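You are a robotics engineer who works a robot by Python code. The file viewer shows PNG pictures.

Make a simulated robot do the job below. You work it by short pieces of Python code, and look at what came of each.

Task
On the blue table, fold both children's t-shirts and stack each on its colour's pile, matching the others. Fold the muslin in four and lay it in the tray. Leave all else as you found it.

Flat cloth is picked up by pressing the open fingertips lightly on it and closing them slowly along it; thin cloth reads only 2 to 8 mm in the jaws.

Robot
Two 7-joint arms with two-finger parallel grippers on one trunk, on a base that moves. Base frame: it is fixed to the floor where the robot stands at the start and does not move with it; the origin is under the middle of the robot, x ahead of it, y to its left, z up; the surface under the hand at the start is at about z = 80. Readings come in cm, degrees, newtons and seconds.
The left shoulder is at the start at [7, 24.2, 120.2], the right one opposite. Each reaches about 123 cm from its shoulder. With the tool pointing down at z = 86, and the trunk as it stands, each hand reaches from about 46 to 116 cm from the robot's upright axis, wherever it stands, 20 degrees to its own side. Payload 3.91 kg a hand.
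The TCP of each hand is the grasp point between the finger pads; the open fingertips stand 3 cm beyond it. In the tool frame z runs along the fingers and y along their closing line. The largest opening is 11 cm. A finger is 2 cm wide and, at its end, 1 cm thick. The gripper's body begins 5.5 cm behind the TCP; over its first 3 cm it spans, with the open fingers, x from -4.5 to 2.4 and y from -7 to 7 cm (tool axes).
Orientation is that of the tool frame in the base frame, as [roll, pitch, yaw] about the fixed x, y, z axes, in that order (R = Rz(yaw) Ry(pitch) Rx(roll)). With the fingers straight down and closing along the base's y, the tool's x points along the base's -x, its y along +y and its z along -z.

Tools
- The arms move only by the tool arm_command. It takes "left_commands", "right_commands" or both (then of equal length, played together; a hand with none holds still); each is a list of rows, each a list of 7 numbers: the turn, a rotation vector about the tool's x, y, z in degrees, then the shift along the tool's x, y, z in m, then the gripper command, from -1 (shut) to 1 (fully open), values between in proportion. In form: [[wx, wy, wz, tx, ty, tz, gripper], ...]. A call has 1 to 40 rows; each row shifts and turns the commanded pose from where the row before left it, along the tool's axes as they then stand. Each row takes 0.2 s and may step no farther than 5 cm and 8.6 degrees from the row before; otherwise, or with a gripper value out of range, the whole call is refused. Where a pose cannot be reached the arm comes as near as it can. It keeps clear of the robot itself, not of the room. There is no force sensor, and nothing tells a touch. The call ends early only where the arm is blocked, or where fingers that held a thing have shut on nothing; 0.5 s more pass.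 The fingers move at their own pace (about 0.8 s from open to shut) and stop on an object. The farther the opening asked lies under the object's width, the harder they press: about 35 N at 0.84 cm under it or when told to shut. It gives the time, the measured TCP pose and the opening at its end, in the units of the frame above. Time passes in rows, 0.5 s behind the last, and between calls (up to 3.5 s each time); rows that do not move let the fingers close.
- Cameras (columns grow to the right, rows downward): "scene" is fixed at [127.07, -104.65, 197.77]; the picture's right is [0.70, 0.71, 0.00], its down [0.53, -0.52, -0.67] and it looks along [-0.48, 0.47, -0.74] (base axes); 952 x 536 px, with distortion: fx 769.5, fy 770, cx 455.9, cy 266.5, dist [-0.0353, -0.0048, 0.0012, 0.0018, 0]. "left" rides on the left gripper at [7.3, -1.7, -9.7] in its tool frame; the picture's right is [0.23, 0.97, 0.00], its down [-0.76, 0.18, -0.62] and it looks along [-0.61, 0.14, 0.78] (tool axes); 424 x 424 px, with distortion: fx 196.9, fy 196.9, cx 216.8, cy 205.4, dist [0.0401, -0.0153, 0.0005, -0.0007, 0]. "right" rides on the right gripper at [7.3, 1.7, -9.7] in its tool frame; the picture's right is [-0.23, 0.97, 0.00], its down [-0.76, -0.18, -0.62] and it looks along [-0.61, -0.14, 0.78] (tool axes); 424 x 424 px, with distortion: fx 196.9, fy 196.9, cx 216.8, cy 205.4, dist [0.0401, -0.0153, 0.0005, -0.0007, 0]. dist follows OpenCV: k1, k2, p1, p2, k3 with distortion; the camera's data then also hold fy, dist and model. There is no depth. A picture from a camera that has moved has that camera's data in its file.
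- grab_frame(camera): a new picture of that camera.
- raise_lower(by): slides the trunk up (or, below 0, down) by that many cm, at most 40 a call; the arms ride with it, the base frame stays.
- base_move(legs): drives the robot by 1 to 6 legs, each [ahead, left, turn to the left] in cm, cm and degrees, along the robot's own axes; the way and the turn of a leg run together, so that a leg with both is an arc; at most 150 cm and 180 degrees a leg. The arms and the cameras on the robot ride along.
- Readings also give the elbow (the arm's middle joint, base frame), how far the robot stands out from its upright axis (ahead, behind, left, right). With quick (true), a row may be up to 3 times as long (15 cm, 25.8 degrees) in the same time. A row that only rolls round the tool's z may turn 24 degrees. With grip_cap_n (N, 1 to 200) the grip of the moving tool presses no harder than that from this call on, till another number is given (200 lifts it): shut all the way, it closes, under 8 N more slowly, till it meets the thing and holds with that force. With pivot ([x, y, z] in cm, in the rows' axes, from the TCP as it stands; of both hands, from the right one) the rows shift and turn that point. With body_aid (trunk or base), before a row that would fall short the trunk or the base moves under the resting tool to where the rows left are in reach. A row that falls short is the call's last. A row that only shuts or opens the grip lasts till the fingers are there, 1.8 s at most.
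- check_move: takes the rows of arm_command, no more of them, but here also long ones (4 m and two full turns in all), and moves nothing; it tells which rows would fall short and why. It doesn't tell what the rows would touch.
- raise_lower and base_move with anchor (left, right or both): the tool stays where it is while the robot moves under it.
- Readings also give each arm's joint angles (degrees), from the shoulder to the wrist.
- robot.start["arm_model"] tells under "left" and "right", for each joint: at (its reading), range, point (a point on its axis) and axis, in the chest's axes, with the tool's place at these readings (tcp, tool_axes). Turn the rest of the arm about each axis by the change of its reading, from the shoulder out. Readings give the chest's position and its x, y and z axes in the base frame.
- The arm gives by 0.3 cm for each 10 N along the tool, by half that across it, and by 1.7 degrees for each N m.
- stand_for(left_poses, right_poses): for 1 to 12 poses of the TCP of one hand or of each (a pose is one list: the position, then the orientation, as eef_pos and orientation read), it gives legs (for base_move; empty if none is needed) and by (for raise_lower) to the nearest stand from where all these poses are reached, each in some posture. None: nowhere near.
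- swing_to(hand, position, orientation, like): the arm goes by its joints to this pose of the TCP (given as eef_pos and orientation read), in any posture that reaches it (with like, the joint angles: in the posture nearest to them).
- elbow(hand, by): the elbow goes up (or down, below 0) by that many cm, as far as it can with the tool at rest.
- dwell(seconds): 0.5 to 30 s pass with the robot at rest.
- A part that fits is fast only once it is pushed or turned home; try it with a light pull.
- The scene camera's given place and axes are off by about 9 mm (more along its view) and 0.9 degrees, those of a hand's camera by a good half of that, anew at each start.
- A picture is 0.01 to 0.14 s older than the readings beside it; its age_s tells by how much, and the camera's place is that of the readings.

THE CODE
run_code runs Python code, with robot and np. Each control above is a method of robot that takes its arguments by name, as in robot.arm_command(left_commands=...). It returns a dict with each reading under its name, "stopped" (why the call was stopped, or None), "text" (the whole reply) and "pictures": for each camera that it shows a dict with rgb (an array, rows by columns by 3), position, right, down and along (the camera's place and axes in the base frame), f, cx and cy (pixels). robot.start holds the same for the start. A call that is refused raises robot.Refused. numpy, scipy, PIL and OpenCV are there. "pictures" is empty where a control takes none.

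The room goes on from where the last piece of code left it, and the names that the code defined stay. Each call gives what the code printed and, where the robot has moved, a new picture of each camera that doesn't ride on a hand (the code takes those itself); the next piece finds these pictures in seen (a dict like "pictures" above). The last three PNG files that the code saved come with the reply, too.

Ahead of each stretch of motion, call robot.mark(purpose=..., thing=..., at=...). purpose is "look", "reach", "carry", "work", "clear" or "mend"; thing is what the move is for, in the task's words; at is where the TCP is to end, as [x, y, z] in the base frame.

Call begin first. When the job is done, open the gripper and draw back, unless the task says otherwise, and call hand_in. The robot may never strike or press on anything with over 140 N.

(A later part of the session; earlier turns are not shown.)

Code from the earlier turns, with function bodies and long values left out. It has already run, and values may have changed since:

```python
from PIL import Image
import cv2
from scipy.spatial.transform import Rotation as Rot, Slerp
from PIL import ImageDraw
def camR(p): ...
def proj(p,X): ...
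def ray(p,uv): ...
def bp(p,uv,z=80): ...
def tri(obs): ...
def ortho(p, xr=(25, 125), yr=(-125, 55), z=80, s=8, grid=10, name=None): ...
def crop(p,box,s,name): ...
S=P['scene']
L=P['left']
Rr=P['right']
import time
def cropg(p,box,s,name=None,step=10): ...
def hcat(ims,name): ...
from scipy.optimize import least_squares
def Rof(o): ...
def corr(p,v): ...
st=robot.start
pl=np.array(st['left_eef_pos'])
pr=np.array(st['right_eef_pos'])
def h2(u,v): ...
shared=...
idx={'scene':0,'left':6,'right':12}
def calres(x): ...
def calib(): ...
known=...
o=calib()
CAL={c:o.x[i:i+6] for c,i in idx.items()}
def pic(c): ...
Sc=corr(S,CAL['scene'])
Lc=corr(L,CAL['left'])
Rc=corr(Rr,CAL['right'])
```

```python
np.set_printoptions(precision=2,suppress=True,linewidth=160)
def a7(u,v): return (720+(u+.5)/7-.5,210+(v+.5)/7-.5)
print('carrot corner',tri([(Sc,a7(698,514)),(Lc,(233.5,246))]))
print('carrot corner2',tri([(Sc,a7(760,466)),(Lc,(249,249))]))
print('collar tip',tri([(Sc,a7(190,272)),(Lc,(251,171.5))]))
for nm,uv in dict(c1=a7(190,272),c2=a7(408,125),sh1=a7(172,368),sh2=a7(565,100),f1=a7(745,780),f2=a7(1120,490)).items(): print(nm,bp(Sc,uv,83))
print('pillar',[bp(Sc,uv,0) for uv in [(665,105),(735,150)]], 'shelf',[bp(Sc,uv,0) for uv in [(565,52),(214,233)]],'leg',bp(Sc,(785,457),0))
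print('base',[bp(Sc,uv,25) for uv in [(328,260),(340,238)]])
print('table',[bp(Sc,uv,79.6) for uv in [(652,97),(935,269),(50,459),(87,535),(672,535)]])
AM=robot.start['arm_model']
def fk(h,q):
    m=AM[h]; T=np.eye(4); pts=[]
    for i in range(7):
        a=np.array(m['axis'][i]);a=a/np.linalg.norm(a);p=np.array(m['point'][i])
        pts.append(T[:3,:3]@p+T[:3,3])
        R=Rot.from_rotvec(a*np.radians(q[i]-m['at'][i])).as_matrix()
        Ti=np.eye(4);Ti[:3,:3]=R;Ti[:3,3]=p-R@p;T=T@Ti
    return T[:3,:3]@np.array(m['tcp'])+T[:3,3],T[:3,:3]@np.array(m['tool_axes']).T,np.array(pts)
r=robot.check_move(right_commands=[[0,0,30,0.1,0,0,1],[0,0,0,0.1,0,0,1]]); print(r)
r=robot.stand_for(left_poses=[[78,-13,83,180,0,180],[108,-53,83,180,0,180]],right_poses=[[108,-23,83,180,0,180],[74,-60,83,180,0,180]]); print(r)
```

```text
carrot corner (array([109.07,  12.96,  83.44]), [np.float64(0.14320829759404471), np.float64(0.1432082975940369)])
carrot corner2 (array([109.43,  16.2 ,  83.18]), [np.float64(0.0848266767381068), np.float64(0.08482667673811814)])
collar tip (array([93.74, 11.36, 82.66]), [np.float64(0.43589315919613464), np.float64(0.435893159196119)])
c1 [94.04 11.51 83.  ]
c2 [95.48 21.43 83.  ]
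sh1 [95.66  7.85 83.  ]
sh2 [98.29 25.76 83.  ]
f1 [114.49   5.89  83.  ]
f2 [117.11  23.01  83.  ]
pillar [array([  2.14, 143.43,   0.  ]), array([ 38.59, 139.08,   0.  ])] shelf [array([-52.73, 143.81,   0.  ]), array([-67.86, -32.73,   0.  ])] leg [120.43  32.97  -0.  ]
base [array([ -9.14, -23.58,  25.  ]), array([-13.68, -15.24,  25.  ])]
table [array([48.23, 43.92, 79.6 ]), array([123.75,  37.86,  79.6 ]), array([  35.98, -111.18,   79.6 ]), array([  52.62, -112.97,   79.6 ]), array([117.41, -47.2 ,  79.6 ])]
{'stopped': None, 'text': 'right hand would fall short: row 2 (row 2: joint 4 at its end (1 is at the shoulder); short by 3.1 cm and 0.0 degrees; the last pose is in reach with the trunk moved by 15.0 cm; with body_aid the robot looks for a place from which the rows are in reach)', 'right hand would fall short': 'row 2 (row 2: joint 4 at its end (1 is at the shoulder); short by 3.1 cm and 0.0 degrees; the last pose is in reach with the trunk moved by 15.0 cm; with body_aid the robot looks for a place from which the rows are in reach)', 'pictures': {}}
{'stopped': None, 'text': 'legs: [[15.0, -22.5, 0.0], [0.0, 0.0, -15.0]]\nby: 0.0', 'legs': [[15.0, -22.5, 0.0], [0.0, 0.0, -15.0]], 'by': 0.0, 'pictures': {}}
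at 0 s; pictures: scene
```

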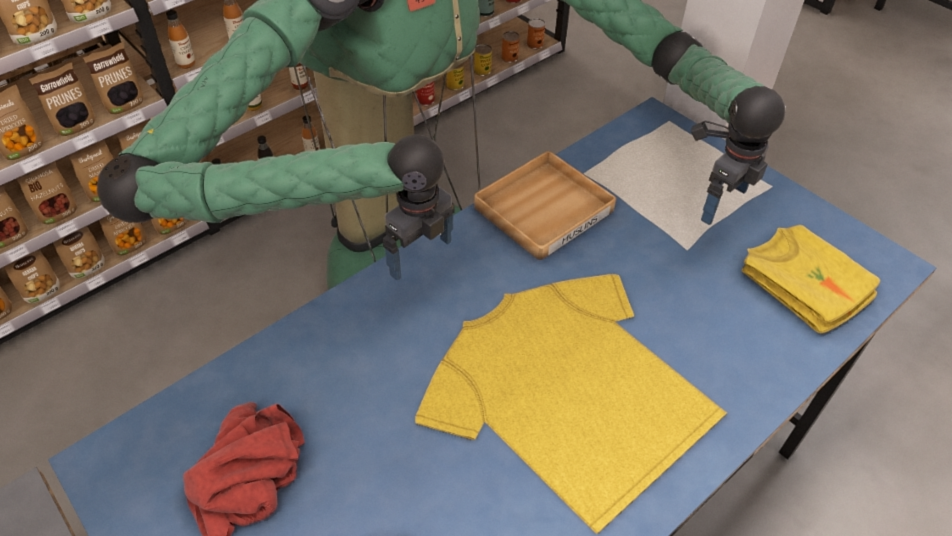

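```python
ST=dict(robot.start); CMD={}; GAP={'left':11.,'right':11.}
def upd(r,reset=False):
    for k,v in r.items():
        if k not in('pictures','text'): ST[k]=v
    if reset:
        for h in GAP: CMD[h]=(np.array(ST[h+'_eef_pos'],float),Rof(ST[h+'_orientation']))
def show():
    for h in GAP:
        e=np.array(ST[h+'_eef_pos'])-CMD[h][0]
        da=np.degrees(Rot.from_matrix(Rof(ST[h+'_orientation'])@CMD[h][1].T).as_rotvec())
        print(h,ST[h+'_eef_pos'],ST[h+'_orientation'],'err',e,da,'gap',ST[h+'_finger_gap'],'\n   q',ST[h+'_joint angles'],'elb',ST[h+'_elbow'])
    print('t',ST['time'],'base',ST['robot x, y, heading'],'chest',ST['chest position'],'stopped',ST['stopped'])
upd(robot.start,True)
R0=Rof([180,0,180])
def Rz(a): return Rot.from_euler('z',a,degrees=True).as_matrix()
def Rax(ax,a):
    ax=np.array(ax,float); return Rot.from_rotvec(ax/np.linalg.norm(ax)*np.radians(a)).as_matrix()
def TR(yaw=0,lean=None,a=0):
    # tool down, turned by yaw; the body leans by a degrees toward the horizontal direction lean
    R=Rz(yaw)@R0
    if lean is not None and a: R=Rax(np.cross([0,0,1],[lean[0],lean[1],0]),a)@R
    return R
def torows(h,path):
    p0,Ra=CMD[h]; rows=[]
    for p,R,g in path:
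        w=np.degrees(Rot.from_matrix(Ra.T@R).as_rotvec()); t=Ra.T@(np.array(p)-p0)/100
        rows.append([float(x) for x in (*w,*t,np.clip(g/5.5-1,-1,1))]); p0,Ra=np.array(p,float),R
    return rows
def pad(L_,R_):
    n=max(len(L_ or []),len(R_ or []))
    f=lambda P_: None if not P_ else list(P_)+[P_[-1]]*(n-len(P_))
    return f(L_),f(R_)
def check(L_=None,R_=None):
    L_,R_=pad(L_,R_); kw={}
    for h,P_ in(('left',L_),('right',R_)):
        if P_:
            rw=np.array(torows(h,P_)); print(h,len(rw),'rows; max step',np.linalg.norm(rw[:,3:6],axis=1).max().round(3),np.linalg.norm(rw[:,:3],axis=1).max().round(1))
            k=int(np.ceil(len(P_)/40)); Q=P_[k-1::k]
            if Q[-1] is not P_[-1]: Q=Q[:39]+[P_[-1]]
            kw[h+'_commands']=torows(h,Q)
    print(robot.check_move(**kw)['text'])
def go(L_=None,R_=None,quiet=False,**k):
    L_,R_=pad(L_,R_); n=len(L_ or R_)
    for i in range(0,n,40):
        kw={h+'_commands':torows(h,P_[i:i+40]) for h,P_ in(('left',L_),('right',R_)) if P_}
        r=robot.arm_command(**kw,**k); upd(r)
        for h,P_ in(('left',L_),('right',R_)):
            if P_: e=P_[i:i+40][-1]; CMD[h]=(np.array(e[0],float),e[1]); GAP[h]=e[2]
        if r['stopped'] or 'short' in r['text']:
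            print('!!',r['text']); show(); upd(r,True); return r
    if not quiet: show()
    return r
from scipy.interpolate import PchipInterpolator
def cur(h): return (CMD[h][0].copy(),CMD[h][1].copy(),GAP[h])
def spl(keys,n=None,v=4.0,w=7.0,ease=True,ts=None):
    # smooth path through key poses (p,R,gap); the first key is the start and is not returned
    Pp=np.array([k[0] for k in keys],float); Rs=Rot.from_matrix([k[1] for k in keys]); G=np.array([k[2] for k in keys],float)
    d=np.maximum(np.linalg.norm(np.diff(Pp,axis=0),axis=1)/v,np.degrees((Rs[:-1].inv()*Rs[1:]).magnitude())/w); d=np.maximum(d,.3)
    t=np.r_[0,np.cumsum(d)] if ts is None else np.array(ts,float)
    fp=PchipInterpolator(t,Pp); fr=Slerp(t,Rs)
    n_=n or int(np.ceil(d.sum()*(1.2 if ease else 1)+.5))
    s=np.arange(1,n_+1)/n_
    if ease:
        a=.18; s=np.where(s<a,s*s/(2*a),np.where(s>1-a,1-a-(1-s)**2/(2*a),s-a/2))/(1-a)
    tt=np.clip(s*t[-1],0,t[-1])
    return [(fp(x),fr(x).as_matrix(),float(np.interp(x,t,G))) for x in tt]
def spl2(kl,kr,**k):
    n=max(len(spl(kl,**k)),len(spl(kr,**k))); return spl(kl,n=n,**k),spl(kr,n=n,**k)
robot.mark(purpose='reach',thing='yellow t-shirt',at=[81,-15,88])
r=robot.base_move(legs=[[12,-36,-4.5]]); upd(r,True); print(r['text'])
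```

```text
time: 3.0
left_eef_pos: [99.24, -38.02, 98.86]
left_orientation: [179.9, -0.1, 175.7]
left_finger_gap: 11.0
left_joint angles: [62.9, 17.4, -48.0, 83.4, 56.7, -115.8, 48.2]
left_elbow: [68.1, -3.2, 98.5]
right_eef_pos: [65.39, -86.2, 99.88]
right_orientation: [180.0, -0.1, 175.6]
right_finger_gap: 11.0
right_joint angles: [38.4, 74.7, -32.8, 125.3, -96.5, 102.0, -136.5]
right_elbow: [24.2, -113.9, 109.4]
trunk travel left (down, up): [-64.7, 29.3]
robot x, y, heading: [10.22, -36.92, -4.4]
stands out: [95.0, 27.0, 47.0, 86.0]
chest position: [11.58, -37.07, 120.09]
chest axes: [[0.997, -0.0767, -0.0088], [0.0767, 0.9971, 0.0023], [0.0086, -0.003, 1.0]]
at 3 s; pictures: scene
```

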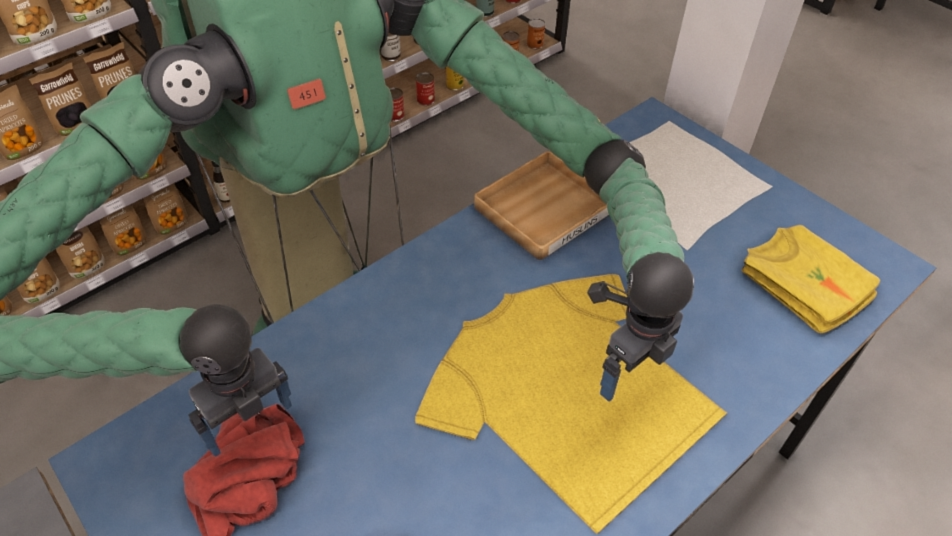

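```python
Rp1=pic('right');Lp1=pic('left');S1=pic('scene')
def big(p,s=2): 
    im=Image.fromarray(p['rgb']); return im.resize((int(im.width*s),int(im.height*s)),Image.BICUBIC)
hcat([big(Lp1),big(Rp1)],'a.png')
ortho(Rp1,xr=(50,120),yr=(-120,-50),z=83,s=12,grid=5,name='b.png')
ortho(Lp1,xr=(85,125),yr=(-65,-10),z=80,s=16,grid=5,name='c.png')
```

```text
at 3 s; pictures: a.png, b.png, c.png
```

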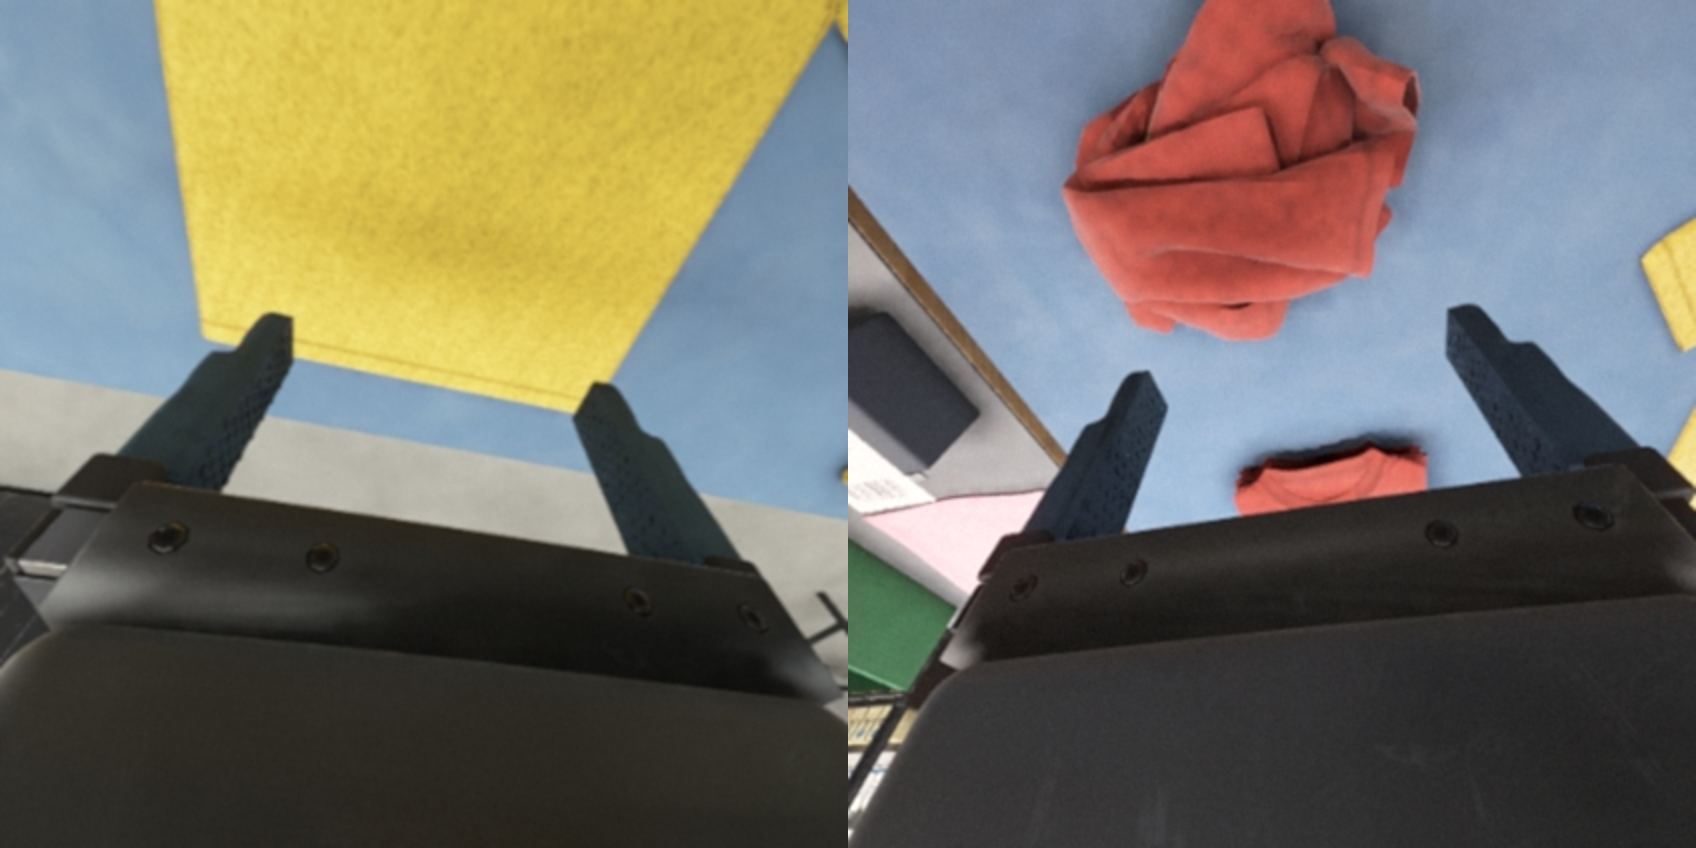

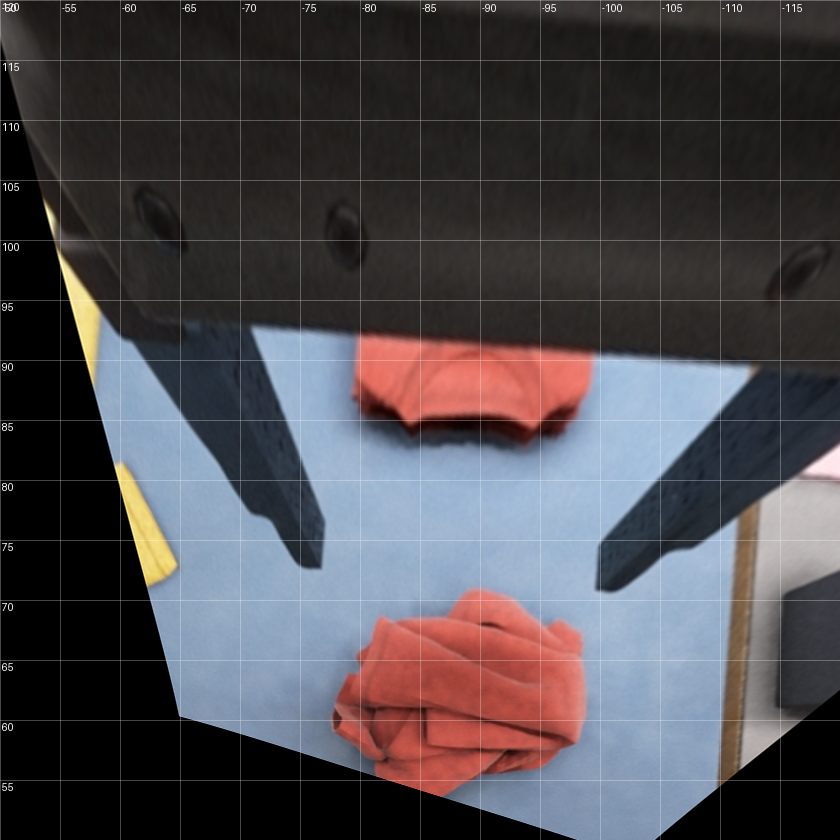

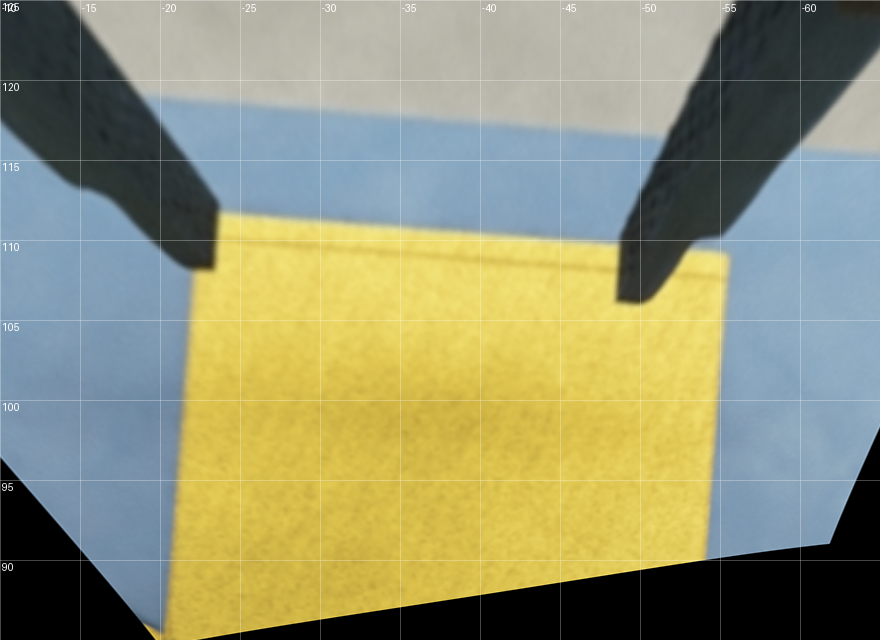

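```python
ZT=79.6
class Fr:
    def __init__(s,o,a): s.o=np.array(o,float); s.a=a; s.u=Rz(a)[:,0]; s.v=Rz(a)[:,1]
    def __call__(s,u,v,h=0): return np.r_[s.o,ZT]+u*s.u+v*s.v+[0,0,h]
    def inv(s,X): d=np.array(X,float)[:2]-s.o; return np.array([d@s.u[:2],d@s.v[:2]])
def K(tip,R,g): return (np.array(tip,float)-3*R[:,2],R,g)   # key pose from the fingertip point
Y=Fr([65.3,-35.55],-4.3); Rd=TR(-4.3)
kl=[cur('left'),K(Y(42.5,-13,7),Rd,4.5),K(Y(43.3,-14.15,2.5),Rd,4)]
kr=[cur('right'),K(Y(13,-24,9),Rd,4.5),K(Y(14.5,-20.9,2.5),Rd,4)]
pl_,pr_=spl2(kl,kr)
check(pl_,pr_)
robot.mark(purpose='reach',thing='yellow t-shirt (right hem corner and right sleeve)',at=list(kl[-1][0]))
t0=time.time(); r=go(pl_,pr_); print(time.time()-t0); print(r['text'])
Lp=pic('left');Rp=pic('right'); hcat([big(Lp),big(Rp)],'a.png')
```

```text
left 12 rows; max step 0.028 0.0
right 12 rows; max step 0.045 0.0
every row is in reach
left [107.28, -52.91, 85.22] [179.8, 0.0, 175.8] err [-0.14 -0.    0.12] [ 0.2  -0.01  0.1 ] gap 3.9 
   q [70.5, 3.3, -67.2, 52.6, 61.1, -93.8, 44.5] elb [70.8, -17.3, 103.5]
right [78.11, -57.51, 85.25] [179.7, 0.1, 175.6] err [-0.08 -0.03  0.15] [ 0.29 -0.12 -0.1 ] gap 3.9 
   q [56.9, 42.7, -66.1, 113.6, -112.5, 98.8, -116.0] elb [49.0, -98.2, 98.5]
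t 6.6 base [10.22, -36.9, -4.4] chest [11.83, -37.09, 120.1] stopped None
3.5186092853546143
time: 6.6
left_eef_pos: [107.28, -52.91, 85.22]
left_orientation: [179.8, 0.0, 175.8]
left_finger_gap: 3.9
left_joint angles: [70.5, 3.3, -67.2, 52.6, 61.1, -93.8, 44.5]
left_elbow: [70.8, -17.3, 103.5]
right_eef_pos: [78.11, -57.51, 85.25]
right_orientation: [179.7, 0.1, 175.6]
right_finger_gap: 3.9
right_joint angles: [56.9, 42.7, -66.1, 113.6, -112.5, 98.8, -116.0]
right_elbow: [49.0, -98.2, 98.5]
left joints allow a turn about the tool's z of: [210.0, -150.0]
right joints allow a turn about the tool's z of: [300.0, -60.0]
trunk travel left (down, up): [-64.7, 29.3]
robot x, y, heading: [10.22, -36.9, -4.4]
stands out: [104.0, 27.0, 34.0, 68.0]
chest position: [11.83, -37.09, 120.1]
chest axes: [[0.997, -0.0763, -0.011], [0.0763, 0.9971, 0.0025], [0.0108, -0.0033, 0.9999]]
at 7 s; pictures: scene, a.png
```

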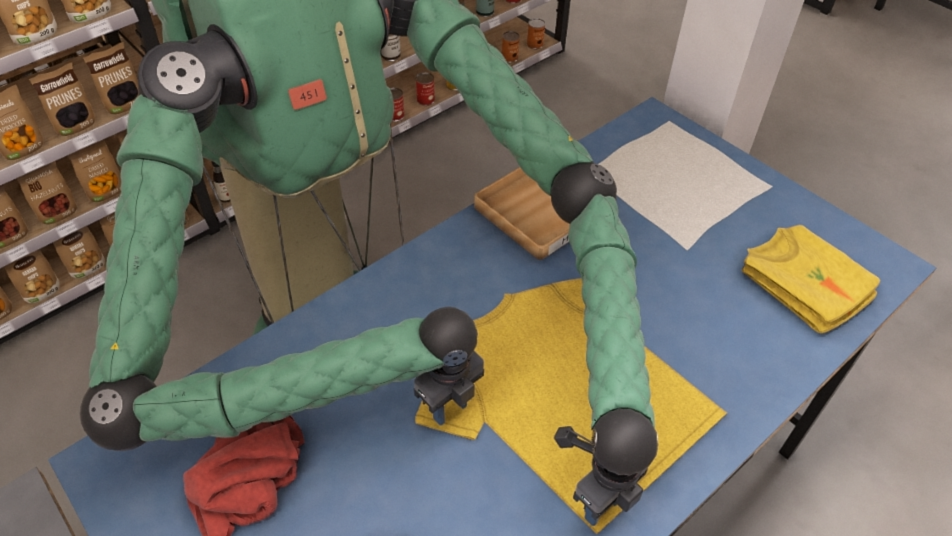

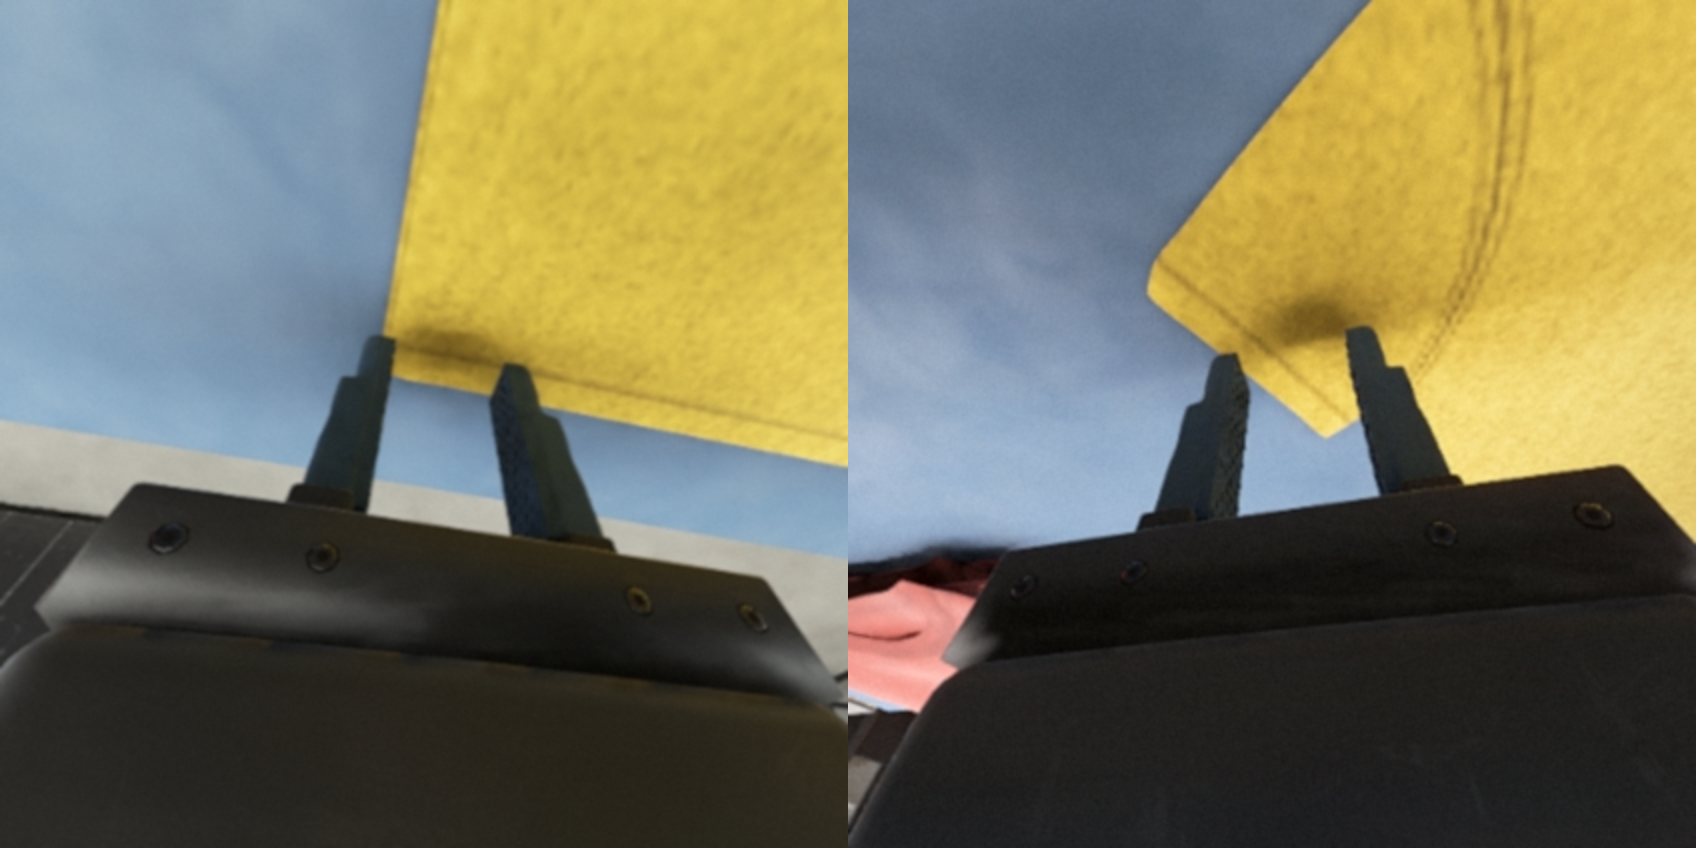

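```python
def footprint(h,z=None):
    p=np.array(ST[h+'_eef_pos']);R=Rof(ST[h+'_orientation']);g=ST[h+'_finger_gap']/2
    out=[]
    for s in(-1,1):
        q=np.array([p+R@np.array([a,s*b,3]) for a,b in[(-1,g),(1,g),(1,g+1),(-1,g+1),(-1,g)]])
        if z is not None:q[:,2]=z
        out.append(q)
    return out
def over(p,polys,s=3,box=(60,60,380,320),cols=('red','lime','cyan','magenta','white','orange')):
    im=Image.fromarray(p['rgb']).crop(box); im=im.resize((im.width*s,im.height*s),Image.BICUBIC); d=ImageDraw.Draw(im)
    for i,q in enumerate(polys):
        uv=(proj(p,np.array(q))-box[:2]+.5)*s
        if np.isfinite(uv).all(): d.line([tuple(x) for x in uv],fill=cols[i//2%len(cols)],width=1)
    return im
hcat([over(Lp,footprint('left',80)+footprint('left')),over(Rp,footprint('right',80)+footprint('right'))],'a.png')
print('sleeve bot',tri([(Rp,h2(1326-848,437)),(Rc,h2(386,493))]), tri([(Rp,h2(1326-848,437)),(Sc,h2(950,879))]),tri([(Rp,h2(1326-848,437)),(Rp1,h2(1682-848,351))]))
print('sleeve top',tri([(Rp,h2(1147-848,290)),(Rc,h2(311,438))]), tri([(Rp,h2(1147-848,290)),(Sc,h2(831,845))]),tri([(Rp,h2(1147-848,290)),(Rp1,h2(1641-848,259))]))
```

```text
sleeve bot (array([ 84.61, -57.61,  79.59]), [np.float64(0.016042860473603867), np.float64(0.016042860473595683)]) (array([ 84.07, -57.47,  80.24]), [np.float64(0.06500961094187134), np.float64(0.06500961094184914)]) (array([ 84.18, -57.55,  80.02]), [np.float64(0.046277990226308845), np.float64(0.046277990226307214)])
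sleeve top (array([ 74.81, -62.65,  79.34]), [np.float64(0.01215904221548339), np.float64(0.012159042215496192)]) (array([ 74.57, -62.31,  80.16]), [np.float64(0.027980165340175542), np.float64(0.027980165340174567)]) (array([ 74.69, -62.43,  79.87]), [np.float64(0.023816438394846824), np.float64(0.02381643839485329)])
at 7 s; pictures: a.png
```

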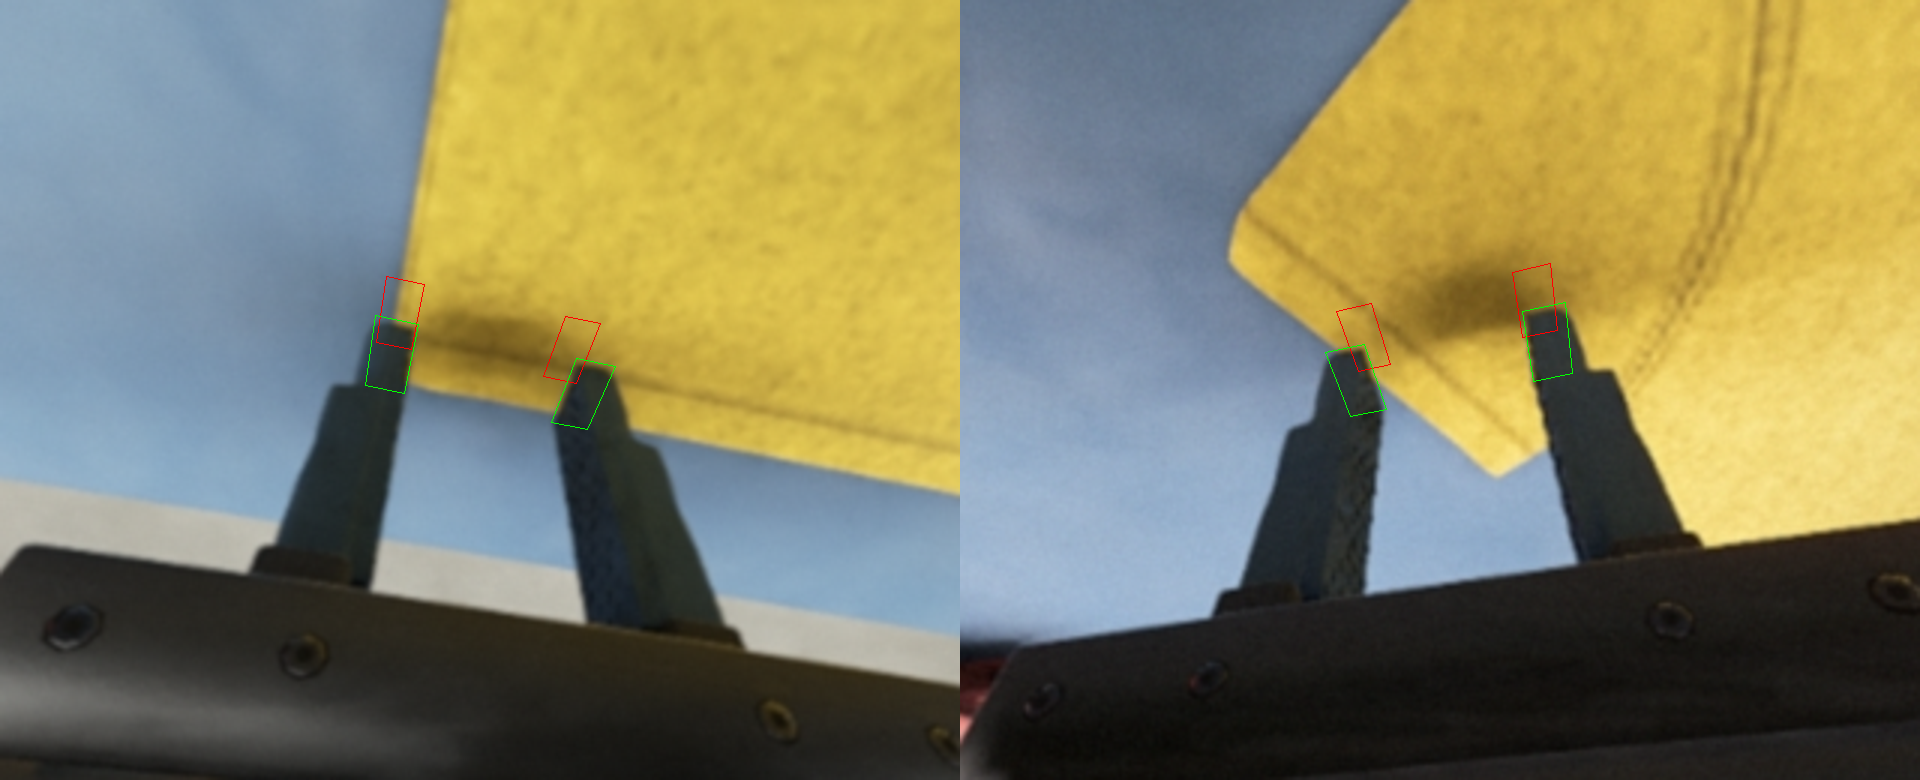

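```python
kl=[cur('left'),K(Y(43.5,-14.15,-.15),Rd,4)]
kr=[cur('right'),K(Y(14.5,-20.9,-.15),Rd,4)]
pl_,pr_=spl2(kl,kr,v=1.0)
r=go(pl_,pr_)
def hands(name='a.png',s=3,box=(60,60,380,320)):
    global Lp,Rp
    Lp=pic('left');Rp=pic('right'); hcat([over(Lp,[],s,box),over(Rp,[],s,box)],name)
hands()
```

```text
left [107.45, -53.0, 83.19] [179.7, 0.2, 175.8] err [-0.17 -0.08  0.74] [ 0.28 -0.22  0.1 ] gap 3.9 
   q [70.2, 2.7, -68.9, 50.5, 61.6, -91.6, 43.7] elb [70.6, -17.9, 103.1]
right [78.09, -57.52, 83.18] [179.9, 0.4, 175.6] err [-0.1  -0.04  0.73] [ 0.07 -0.41 -0.1 ] gap 3.91 
   q [55.9, 42.6, -67.1, 112.7, -114.1, 97.3, -116.5] elb [48.7, -98.1, 97.7]
t 7.7 base [10.22, -36.9, -4.4] chest [11.59, -37.06, 120.06] stopped None
at 8 s; pictures: scene, a.png
```

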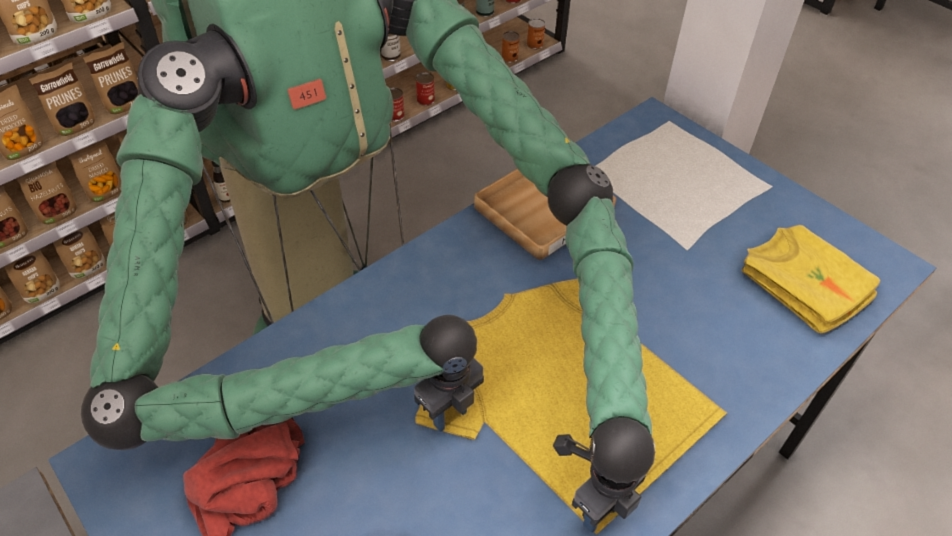

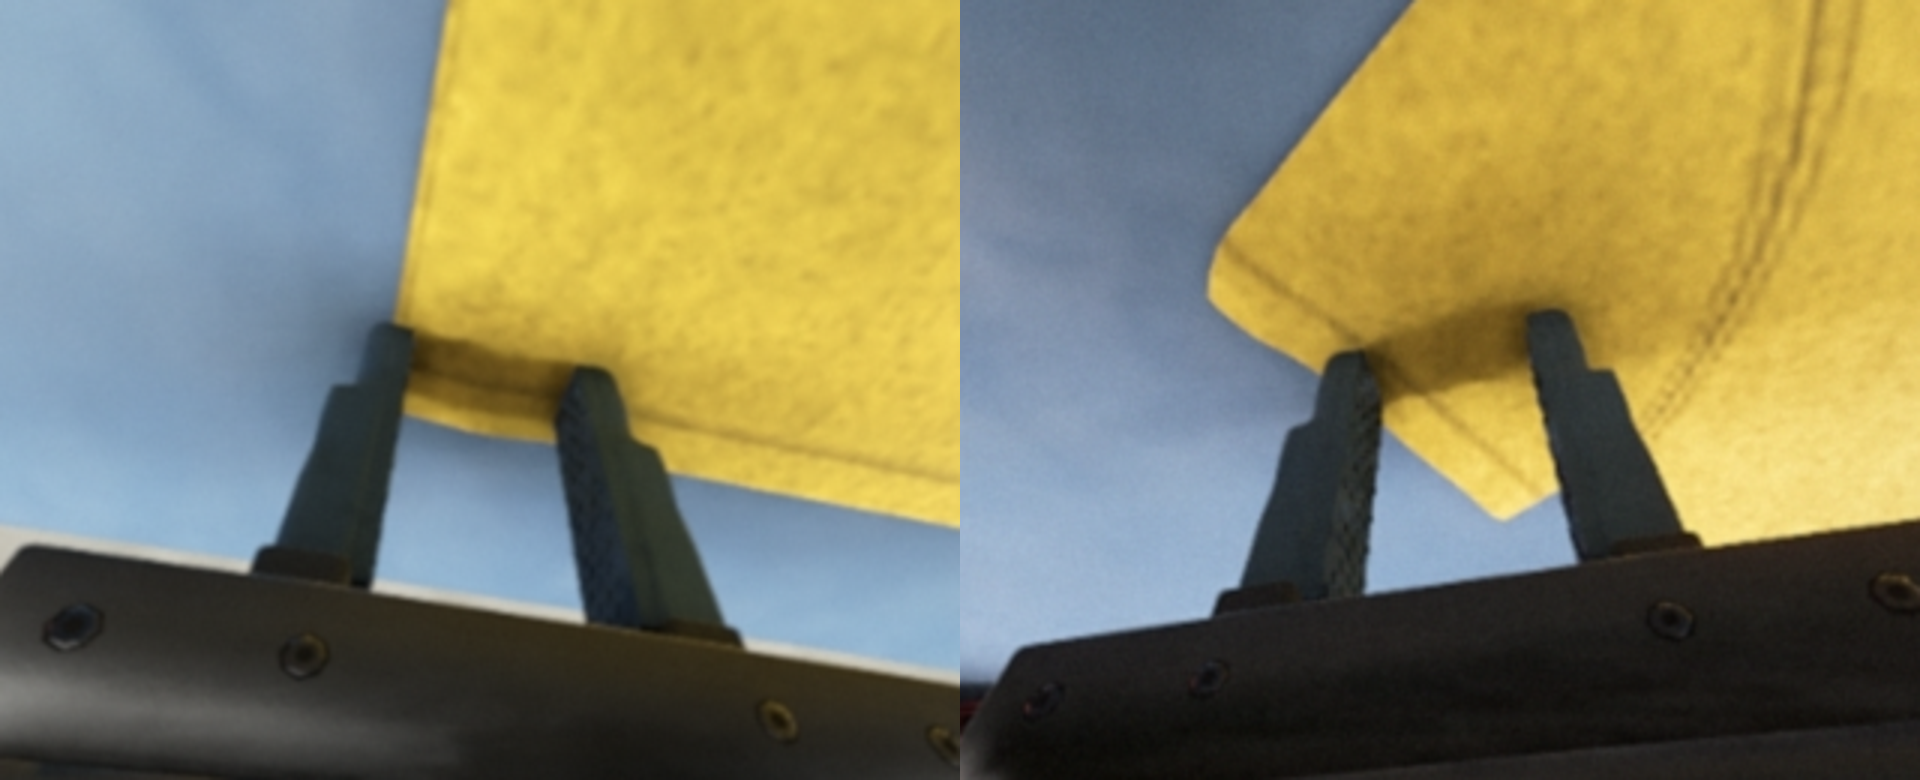

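```python
ZT=80.0
r=go([(CMD['left'][0]+[0,0,.3],Rd,4)],[(CMD['right'][0]+[0,0,.3],Rd,4)])
```

```text
left [107.49, -53.01, 83.2] [179.6, 0.0, 175.8] err [-0.13 -0.09  0.45] [ 0.4  -0.03  0.1 ] gap 3.9 
   q [70.4, 2.6, -68.8, 50.3, 61.6, -91.8, 43.6] elb [70.6, -18.0, 103.1]
right [78.13, -57.53, 83.19] [179.9, 0.1, 175.6] err [-0.06 -0.05  0.44] [ 0.09 -0.11 -0.1 ] gap 3.91 
   q [56.0, 42.5, -67.1, 112.6, -113.9, 97.5, -116.6] elb [48.7, -98.1, 97.7]
t 8.2 base [10.21, -36.9, -4.4] chest [11.59, -37.06, 119.99] stopped None
at 8 s; pictures: scene
```

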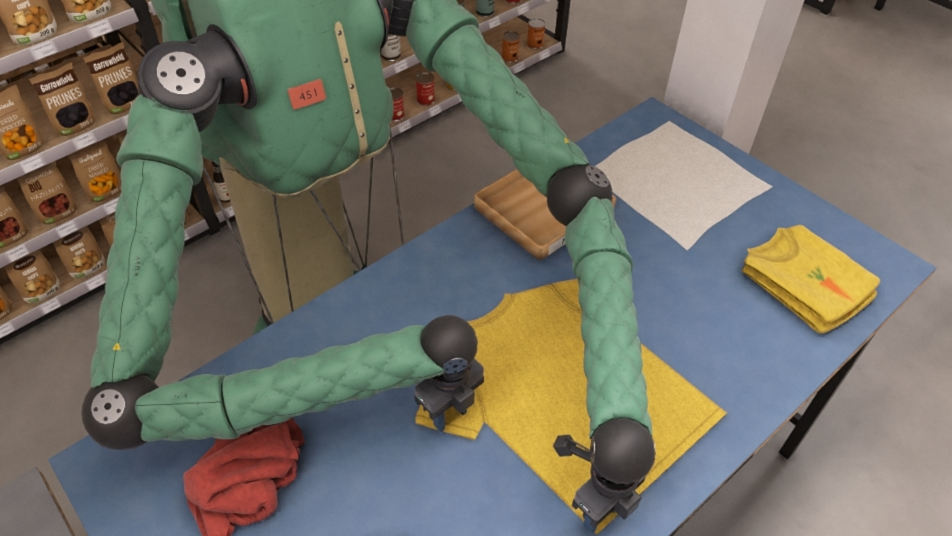

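```python
def pinch(h,shift=(0,0,0),n=6,dz=0.0):
    p,R,g=cur(h); gs=list(np.linspace(g,1.3,n)[1:])+[0,0,0]
    out=[]
    for x in gs:
        f=(g-x)/g
        out.append((p+np.array(shift,float)*f+[0,0,dz*f],R,x))
    return out
r=go(pinch('left',1.8*Y.v,dz=.1),pinch('right',1.8*Y.v,dz=.1))
hands()
```

```text
left [107.63, -51.23, 83.22] [179.9, 0.1, 175.8] err [-0.12 -0.1   0.37] [ 0.09 -0.11  0.1 ] gap 0.53 
   q [69.8, 4.5, -68.3, 52.5, 61.6, -92.1, 43.6] elb [70.6, -16.1, 102.7]
right [78.23, -55.76, 83.2] [-179.8, 0.0, 175.6] err [-0.1  -0.08  0.35] [-0.2   0.02 -0.1 ] gap 0.32 
   q [56.4, 40.8, -67.6, 112.3, -114.1, 98.2, -115.2] elb [49.8, -96.9, 97.3]
t 9.9 base [10.22, -36.9, -4.4] chest [11.71, -37.05, 120.0] stopped None
at 10 s; pictures: scene, a.png
```

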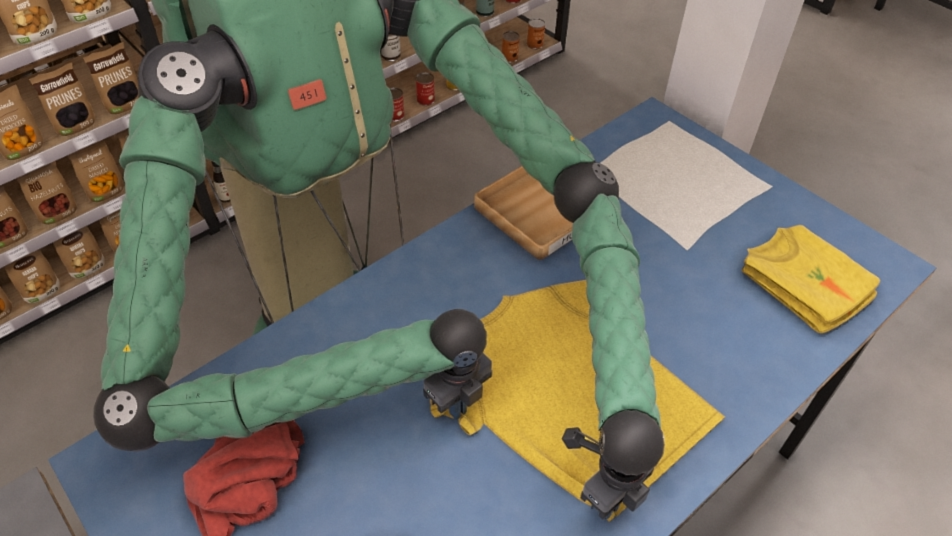

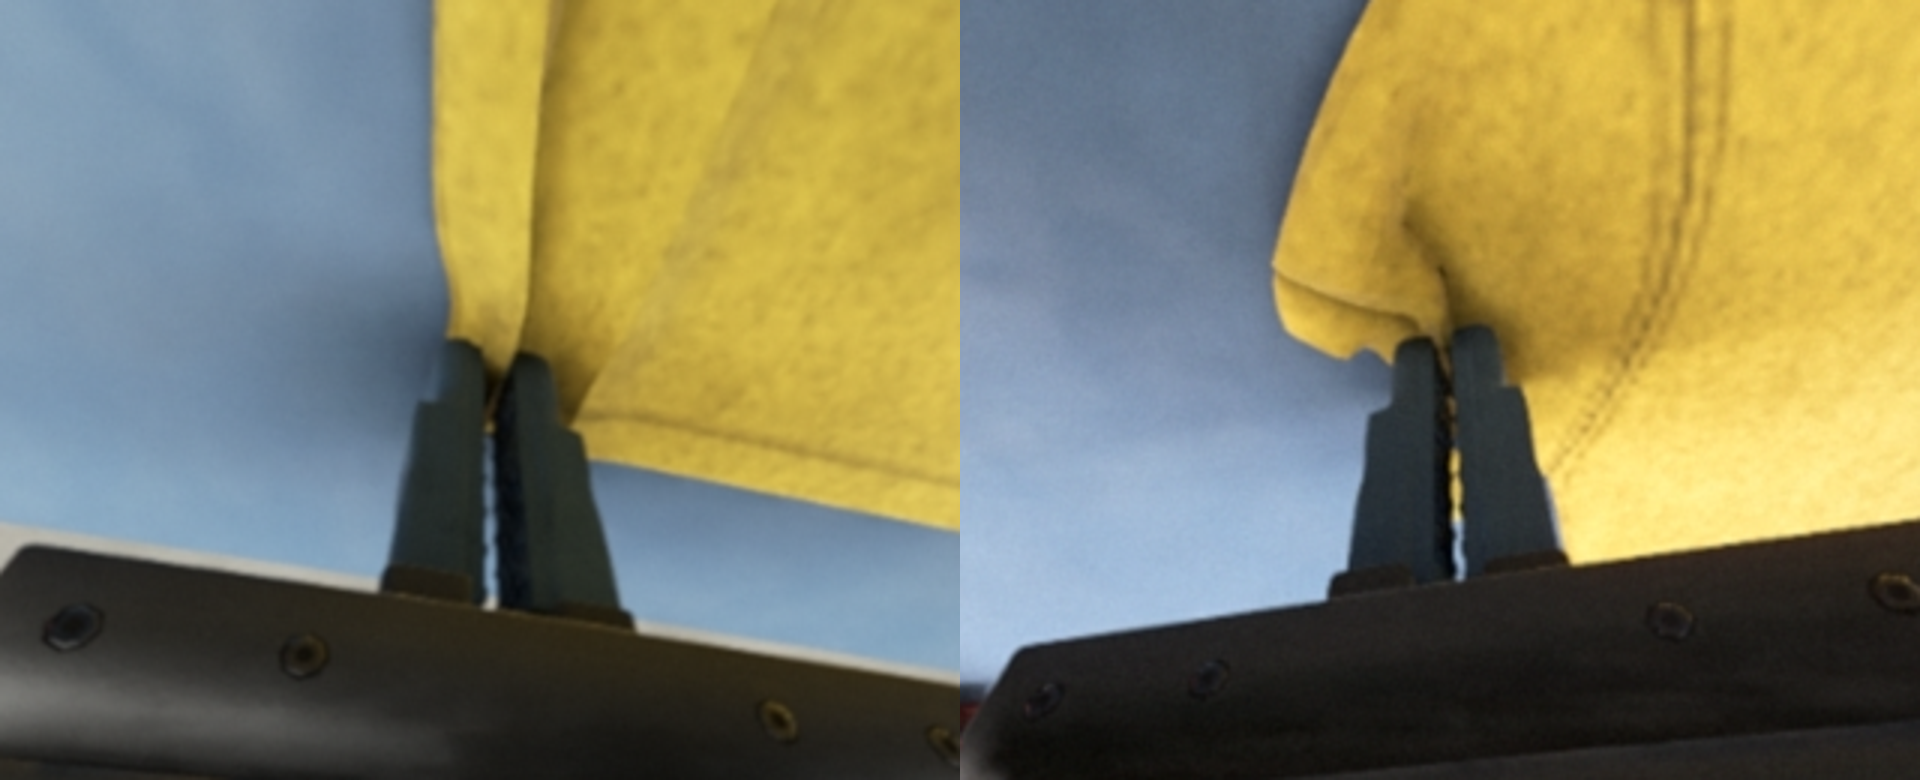

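```python
def orthoF(p,F,ur=(-8,52),vr=(-32,32),h=0.3,s=14,grid=5,name=None):
    us=np.arange(ur[1],ur[0],-1/s); vs=np.arange(vr[1],vr[0],-1/s)
    U,V=np.meshgrid(us,vs,indexing='ij')
    X=F(0,0,h)+U[...,None]*F.u+V[...,None]*F.v
    uv=np.nan_to_num(proj(p,X),nan=-10).astype(np.float32)
    im=Image.fromarray(cv2.remap(p['rgb'],uv[...,0],uv[...,1],cv2.INTER_CUBIC)); d=ImageDraw.Draw(im,'RGBA')
    for x in range(int(np.ceil(ur[0]/grid)*grid),int(ur[1])+1,grid):
        v=(ur[1]-x)*s; d.line([(0,v),(im.width,v)],fill=(255,255,255,60)); d.text((2,v+1),str(x),fill=(255,255,255,255))
    for y in range(int(np.ceil(vr[0]/grid)*grid),int(vr[1])+1,grid):
        u=(vr[1]-y)*s; d.line([(u,0),(u,im.height)],fill=(255,255,255,60)); d.text((u+2,2),str(y),fill=(255,255,255,255))
    if name: im.save(name)
    return im
Sp=pic('scene'); hcat([orthoF(S1,Y),orthoF(Sp,Y)],'a.png')
def tipof(h): return CMD[h][0]+3*CMD[h][1][:,2]
print(Y.inv(tipof('left')),Y.inv(tipof('right')))
```

```text
[ 43.5  -12.35] [ 14.5 -19.1]
at 10 s; pictures: a.png
```

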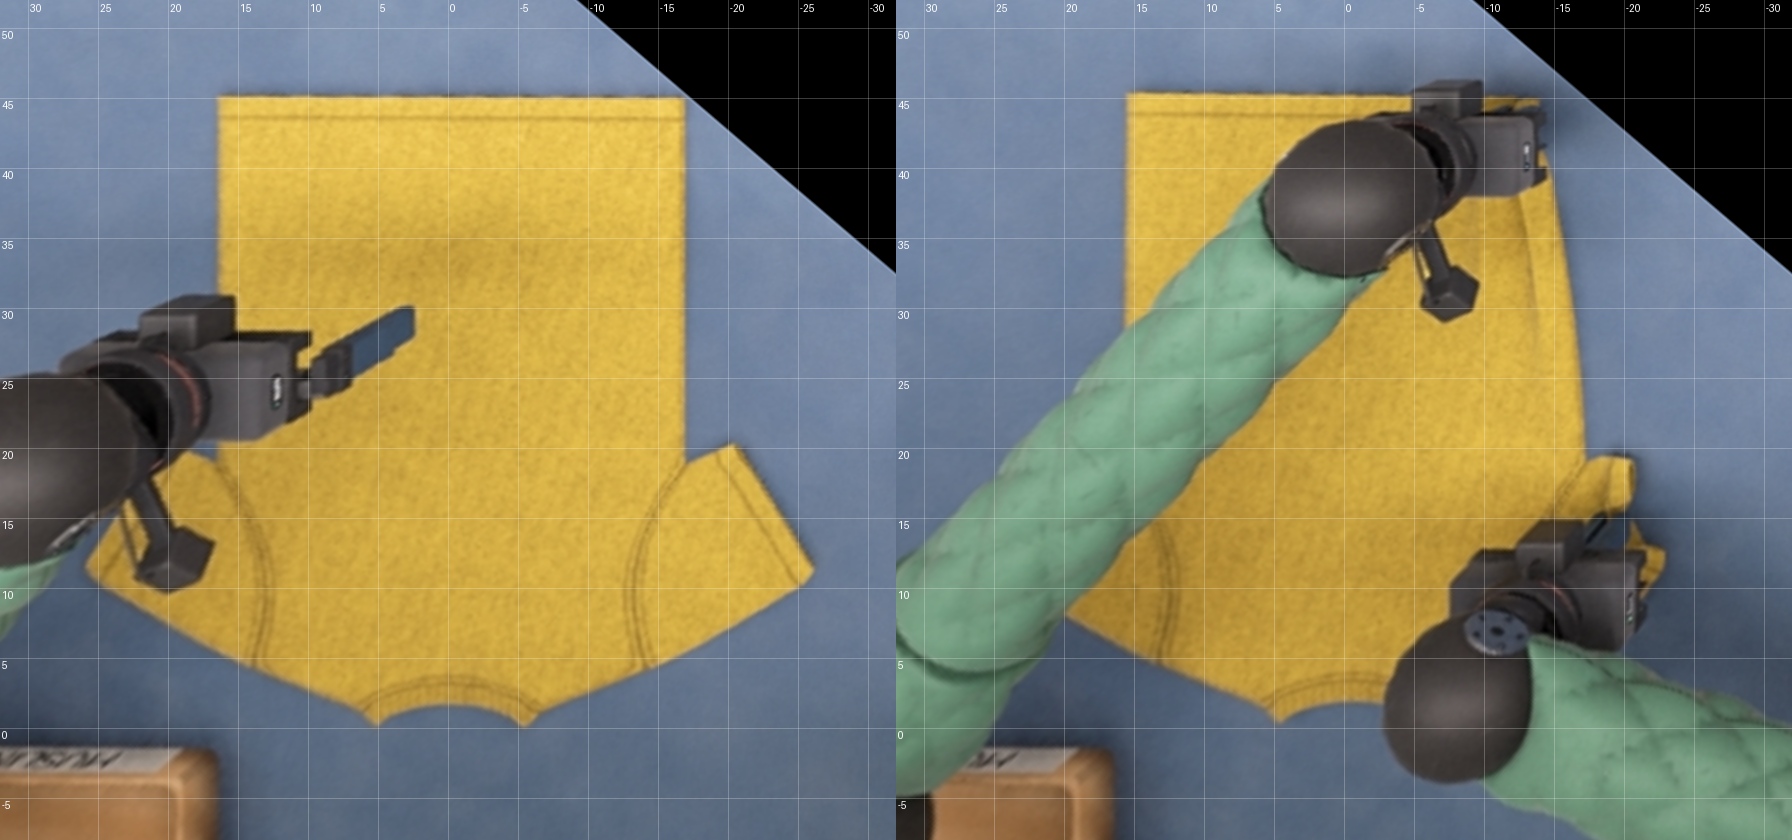

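```python
def arc(h,F,end,peak,Rend,n,hend=1.6,g=0,lateR=1.0):
    t0=tipof(h); R0_=CMD[h][1]; t1=F(end[0],end[1],hend); sl=Slerp([0,1],Rot.from_matrix([R0_,Rend])); out=[]
    for i in range(1,n+1):
        s=i/n; s=s-np.sin(2*np.pi*s)/(2*np.pi)*.6
        a=np.pi*s; f=(1-np.cos(a))/2
        t=t0+(t1-t0)*f+[0,0,peak*np.sin(a)]
        out.append(K(t,sl(s**lateR).as_matrix(),g))
    return out
pl_=arc('left',Y,(43.5,-7.6),2.2,TR(-4.3,Y.v,50),14)
pr_=arc('right',Y,(14.5,-0.6),7.3,TR(-4.3,Y.v,25),14)
check(pl_,pr_)
```

```text
left 14 rows; max step 0.011 5.6
right 14 rows; max step 0.034 2.8
every row is in reach
at 10 s; pictures: scene
```

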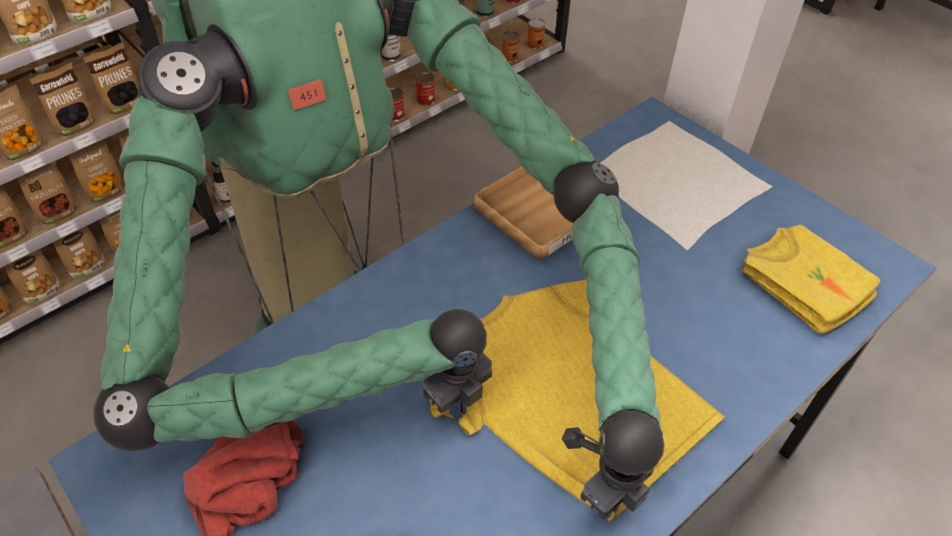

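```python
robot.mark(purpose='work',thing='yellow t-shirt (fold the right side in)',at=list(pr_[-1][0]))
r=go(pl_,pr_)
hands(box=(0,0,424,320),s=2)
Sp=pic('scene'); orthoF(Sp,Y,name='b.png'); crop(Sp,(400,250,740,536),4,'c.png')
```

```text
!! time: 14.1
left_eef_pos: [108.31, -43.87, 84.68]
left_orientation: [-131.8, 0.4, 175.7]
left_finger_gap: 0.49
left_joint angles: [56.9, 16.5, -47.9, 62.3, 88.8, -73.7, 26.9]
left_elbow: [65.7, -3.8, 93.5]
right_eef_pos: [79.63, -36.0, 85.34]
right_orientation: [-155.8, 0.2, 175.7]
right_finger_gap: 0.3
right_joint angles: [86.5, 14.5, -103.9, 98.8, -98.5, 100.0, -94.3]
right_elbow: [67.9, -75.4, 116.0]
left joints allow a turn about the tool's z of: [190.0, -140.0]
right joints allow a turn about the tool's z of: [270.0, -70.0]
trunk travel left (down, up): [-64.6, 29.4]
robot x, y, heading: [10.23, -36.89, -4.4]
stands out: [104.0, 27.0, 47.0, 42.0]
chest position: [11.91, -36.67, 120.03]
chest axes: [[0.997, -0.0763, -0.0113], [0.0763, 0.9971, -0.001], [0.0113, 0.0001, 0.9999]]
stopped in row 14 (left hand): the arm was blocked; the commanded pose is now the measured one
left [108.31, -43.87, 84.68] [-131.8, 0.4, 175.7] err [0.03 0.23 1.15] [ 1.76 -0.53  0.01] gap 0.49 
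   q [56.9, 16.5, -47.9, 62.3, 88.8, -73.7, 26.9] elb [65.7, -3.8, 93.5]
right [79.63, -36.0, 85.34] [-155.8, 0.2, 175.7] err [-0.18 -0.03  1.02] [ 0.78 -0.26  0.  ] gap 0.3 
   q [86.5, 14.5, -103.9, 98.8, -98.5, 100.0, -94.3] elb [67.9, -75.4, 116.0]
t 14.1 base [10.23, -36.89, -4.4] chest [11.91, -36.67, 120.03] stopped stopped in row 14 (left hand): the arm was blocked; the commanded pose is now the measured one
at 15 s; pictures: scene, a.png, b.png, c.png
```

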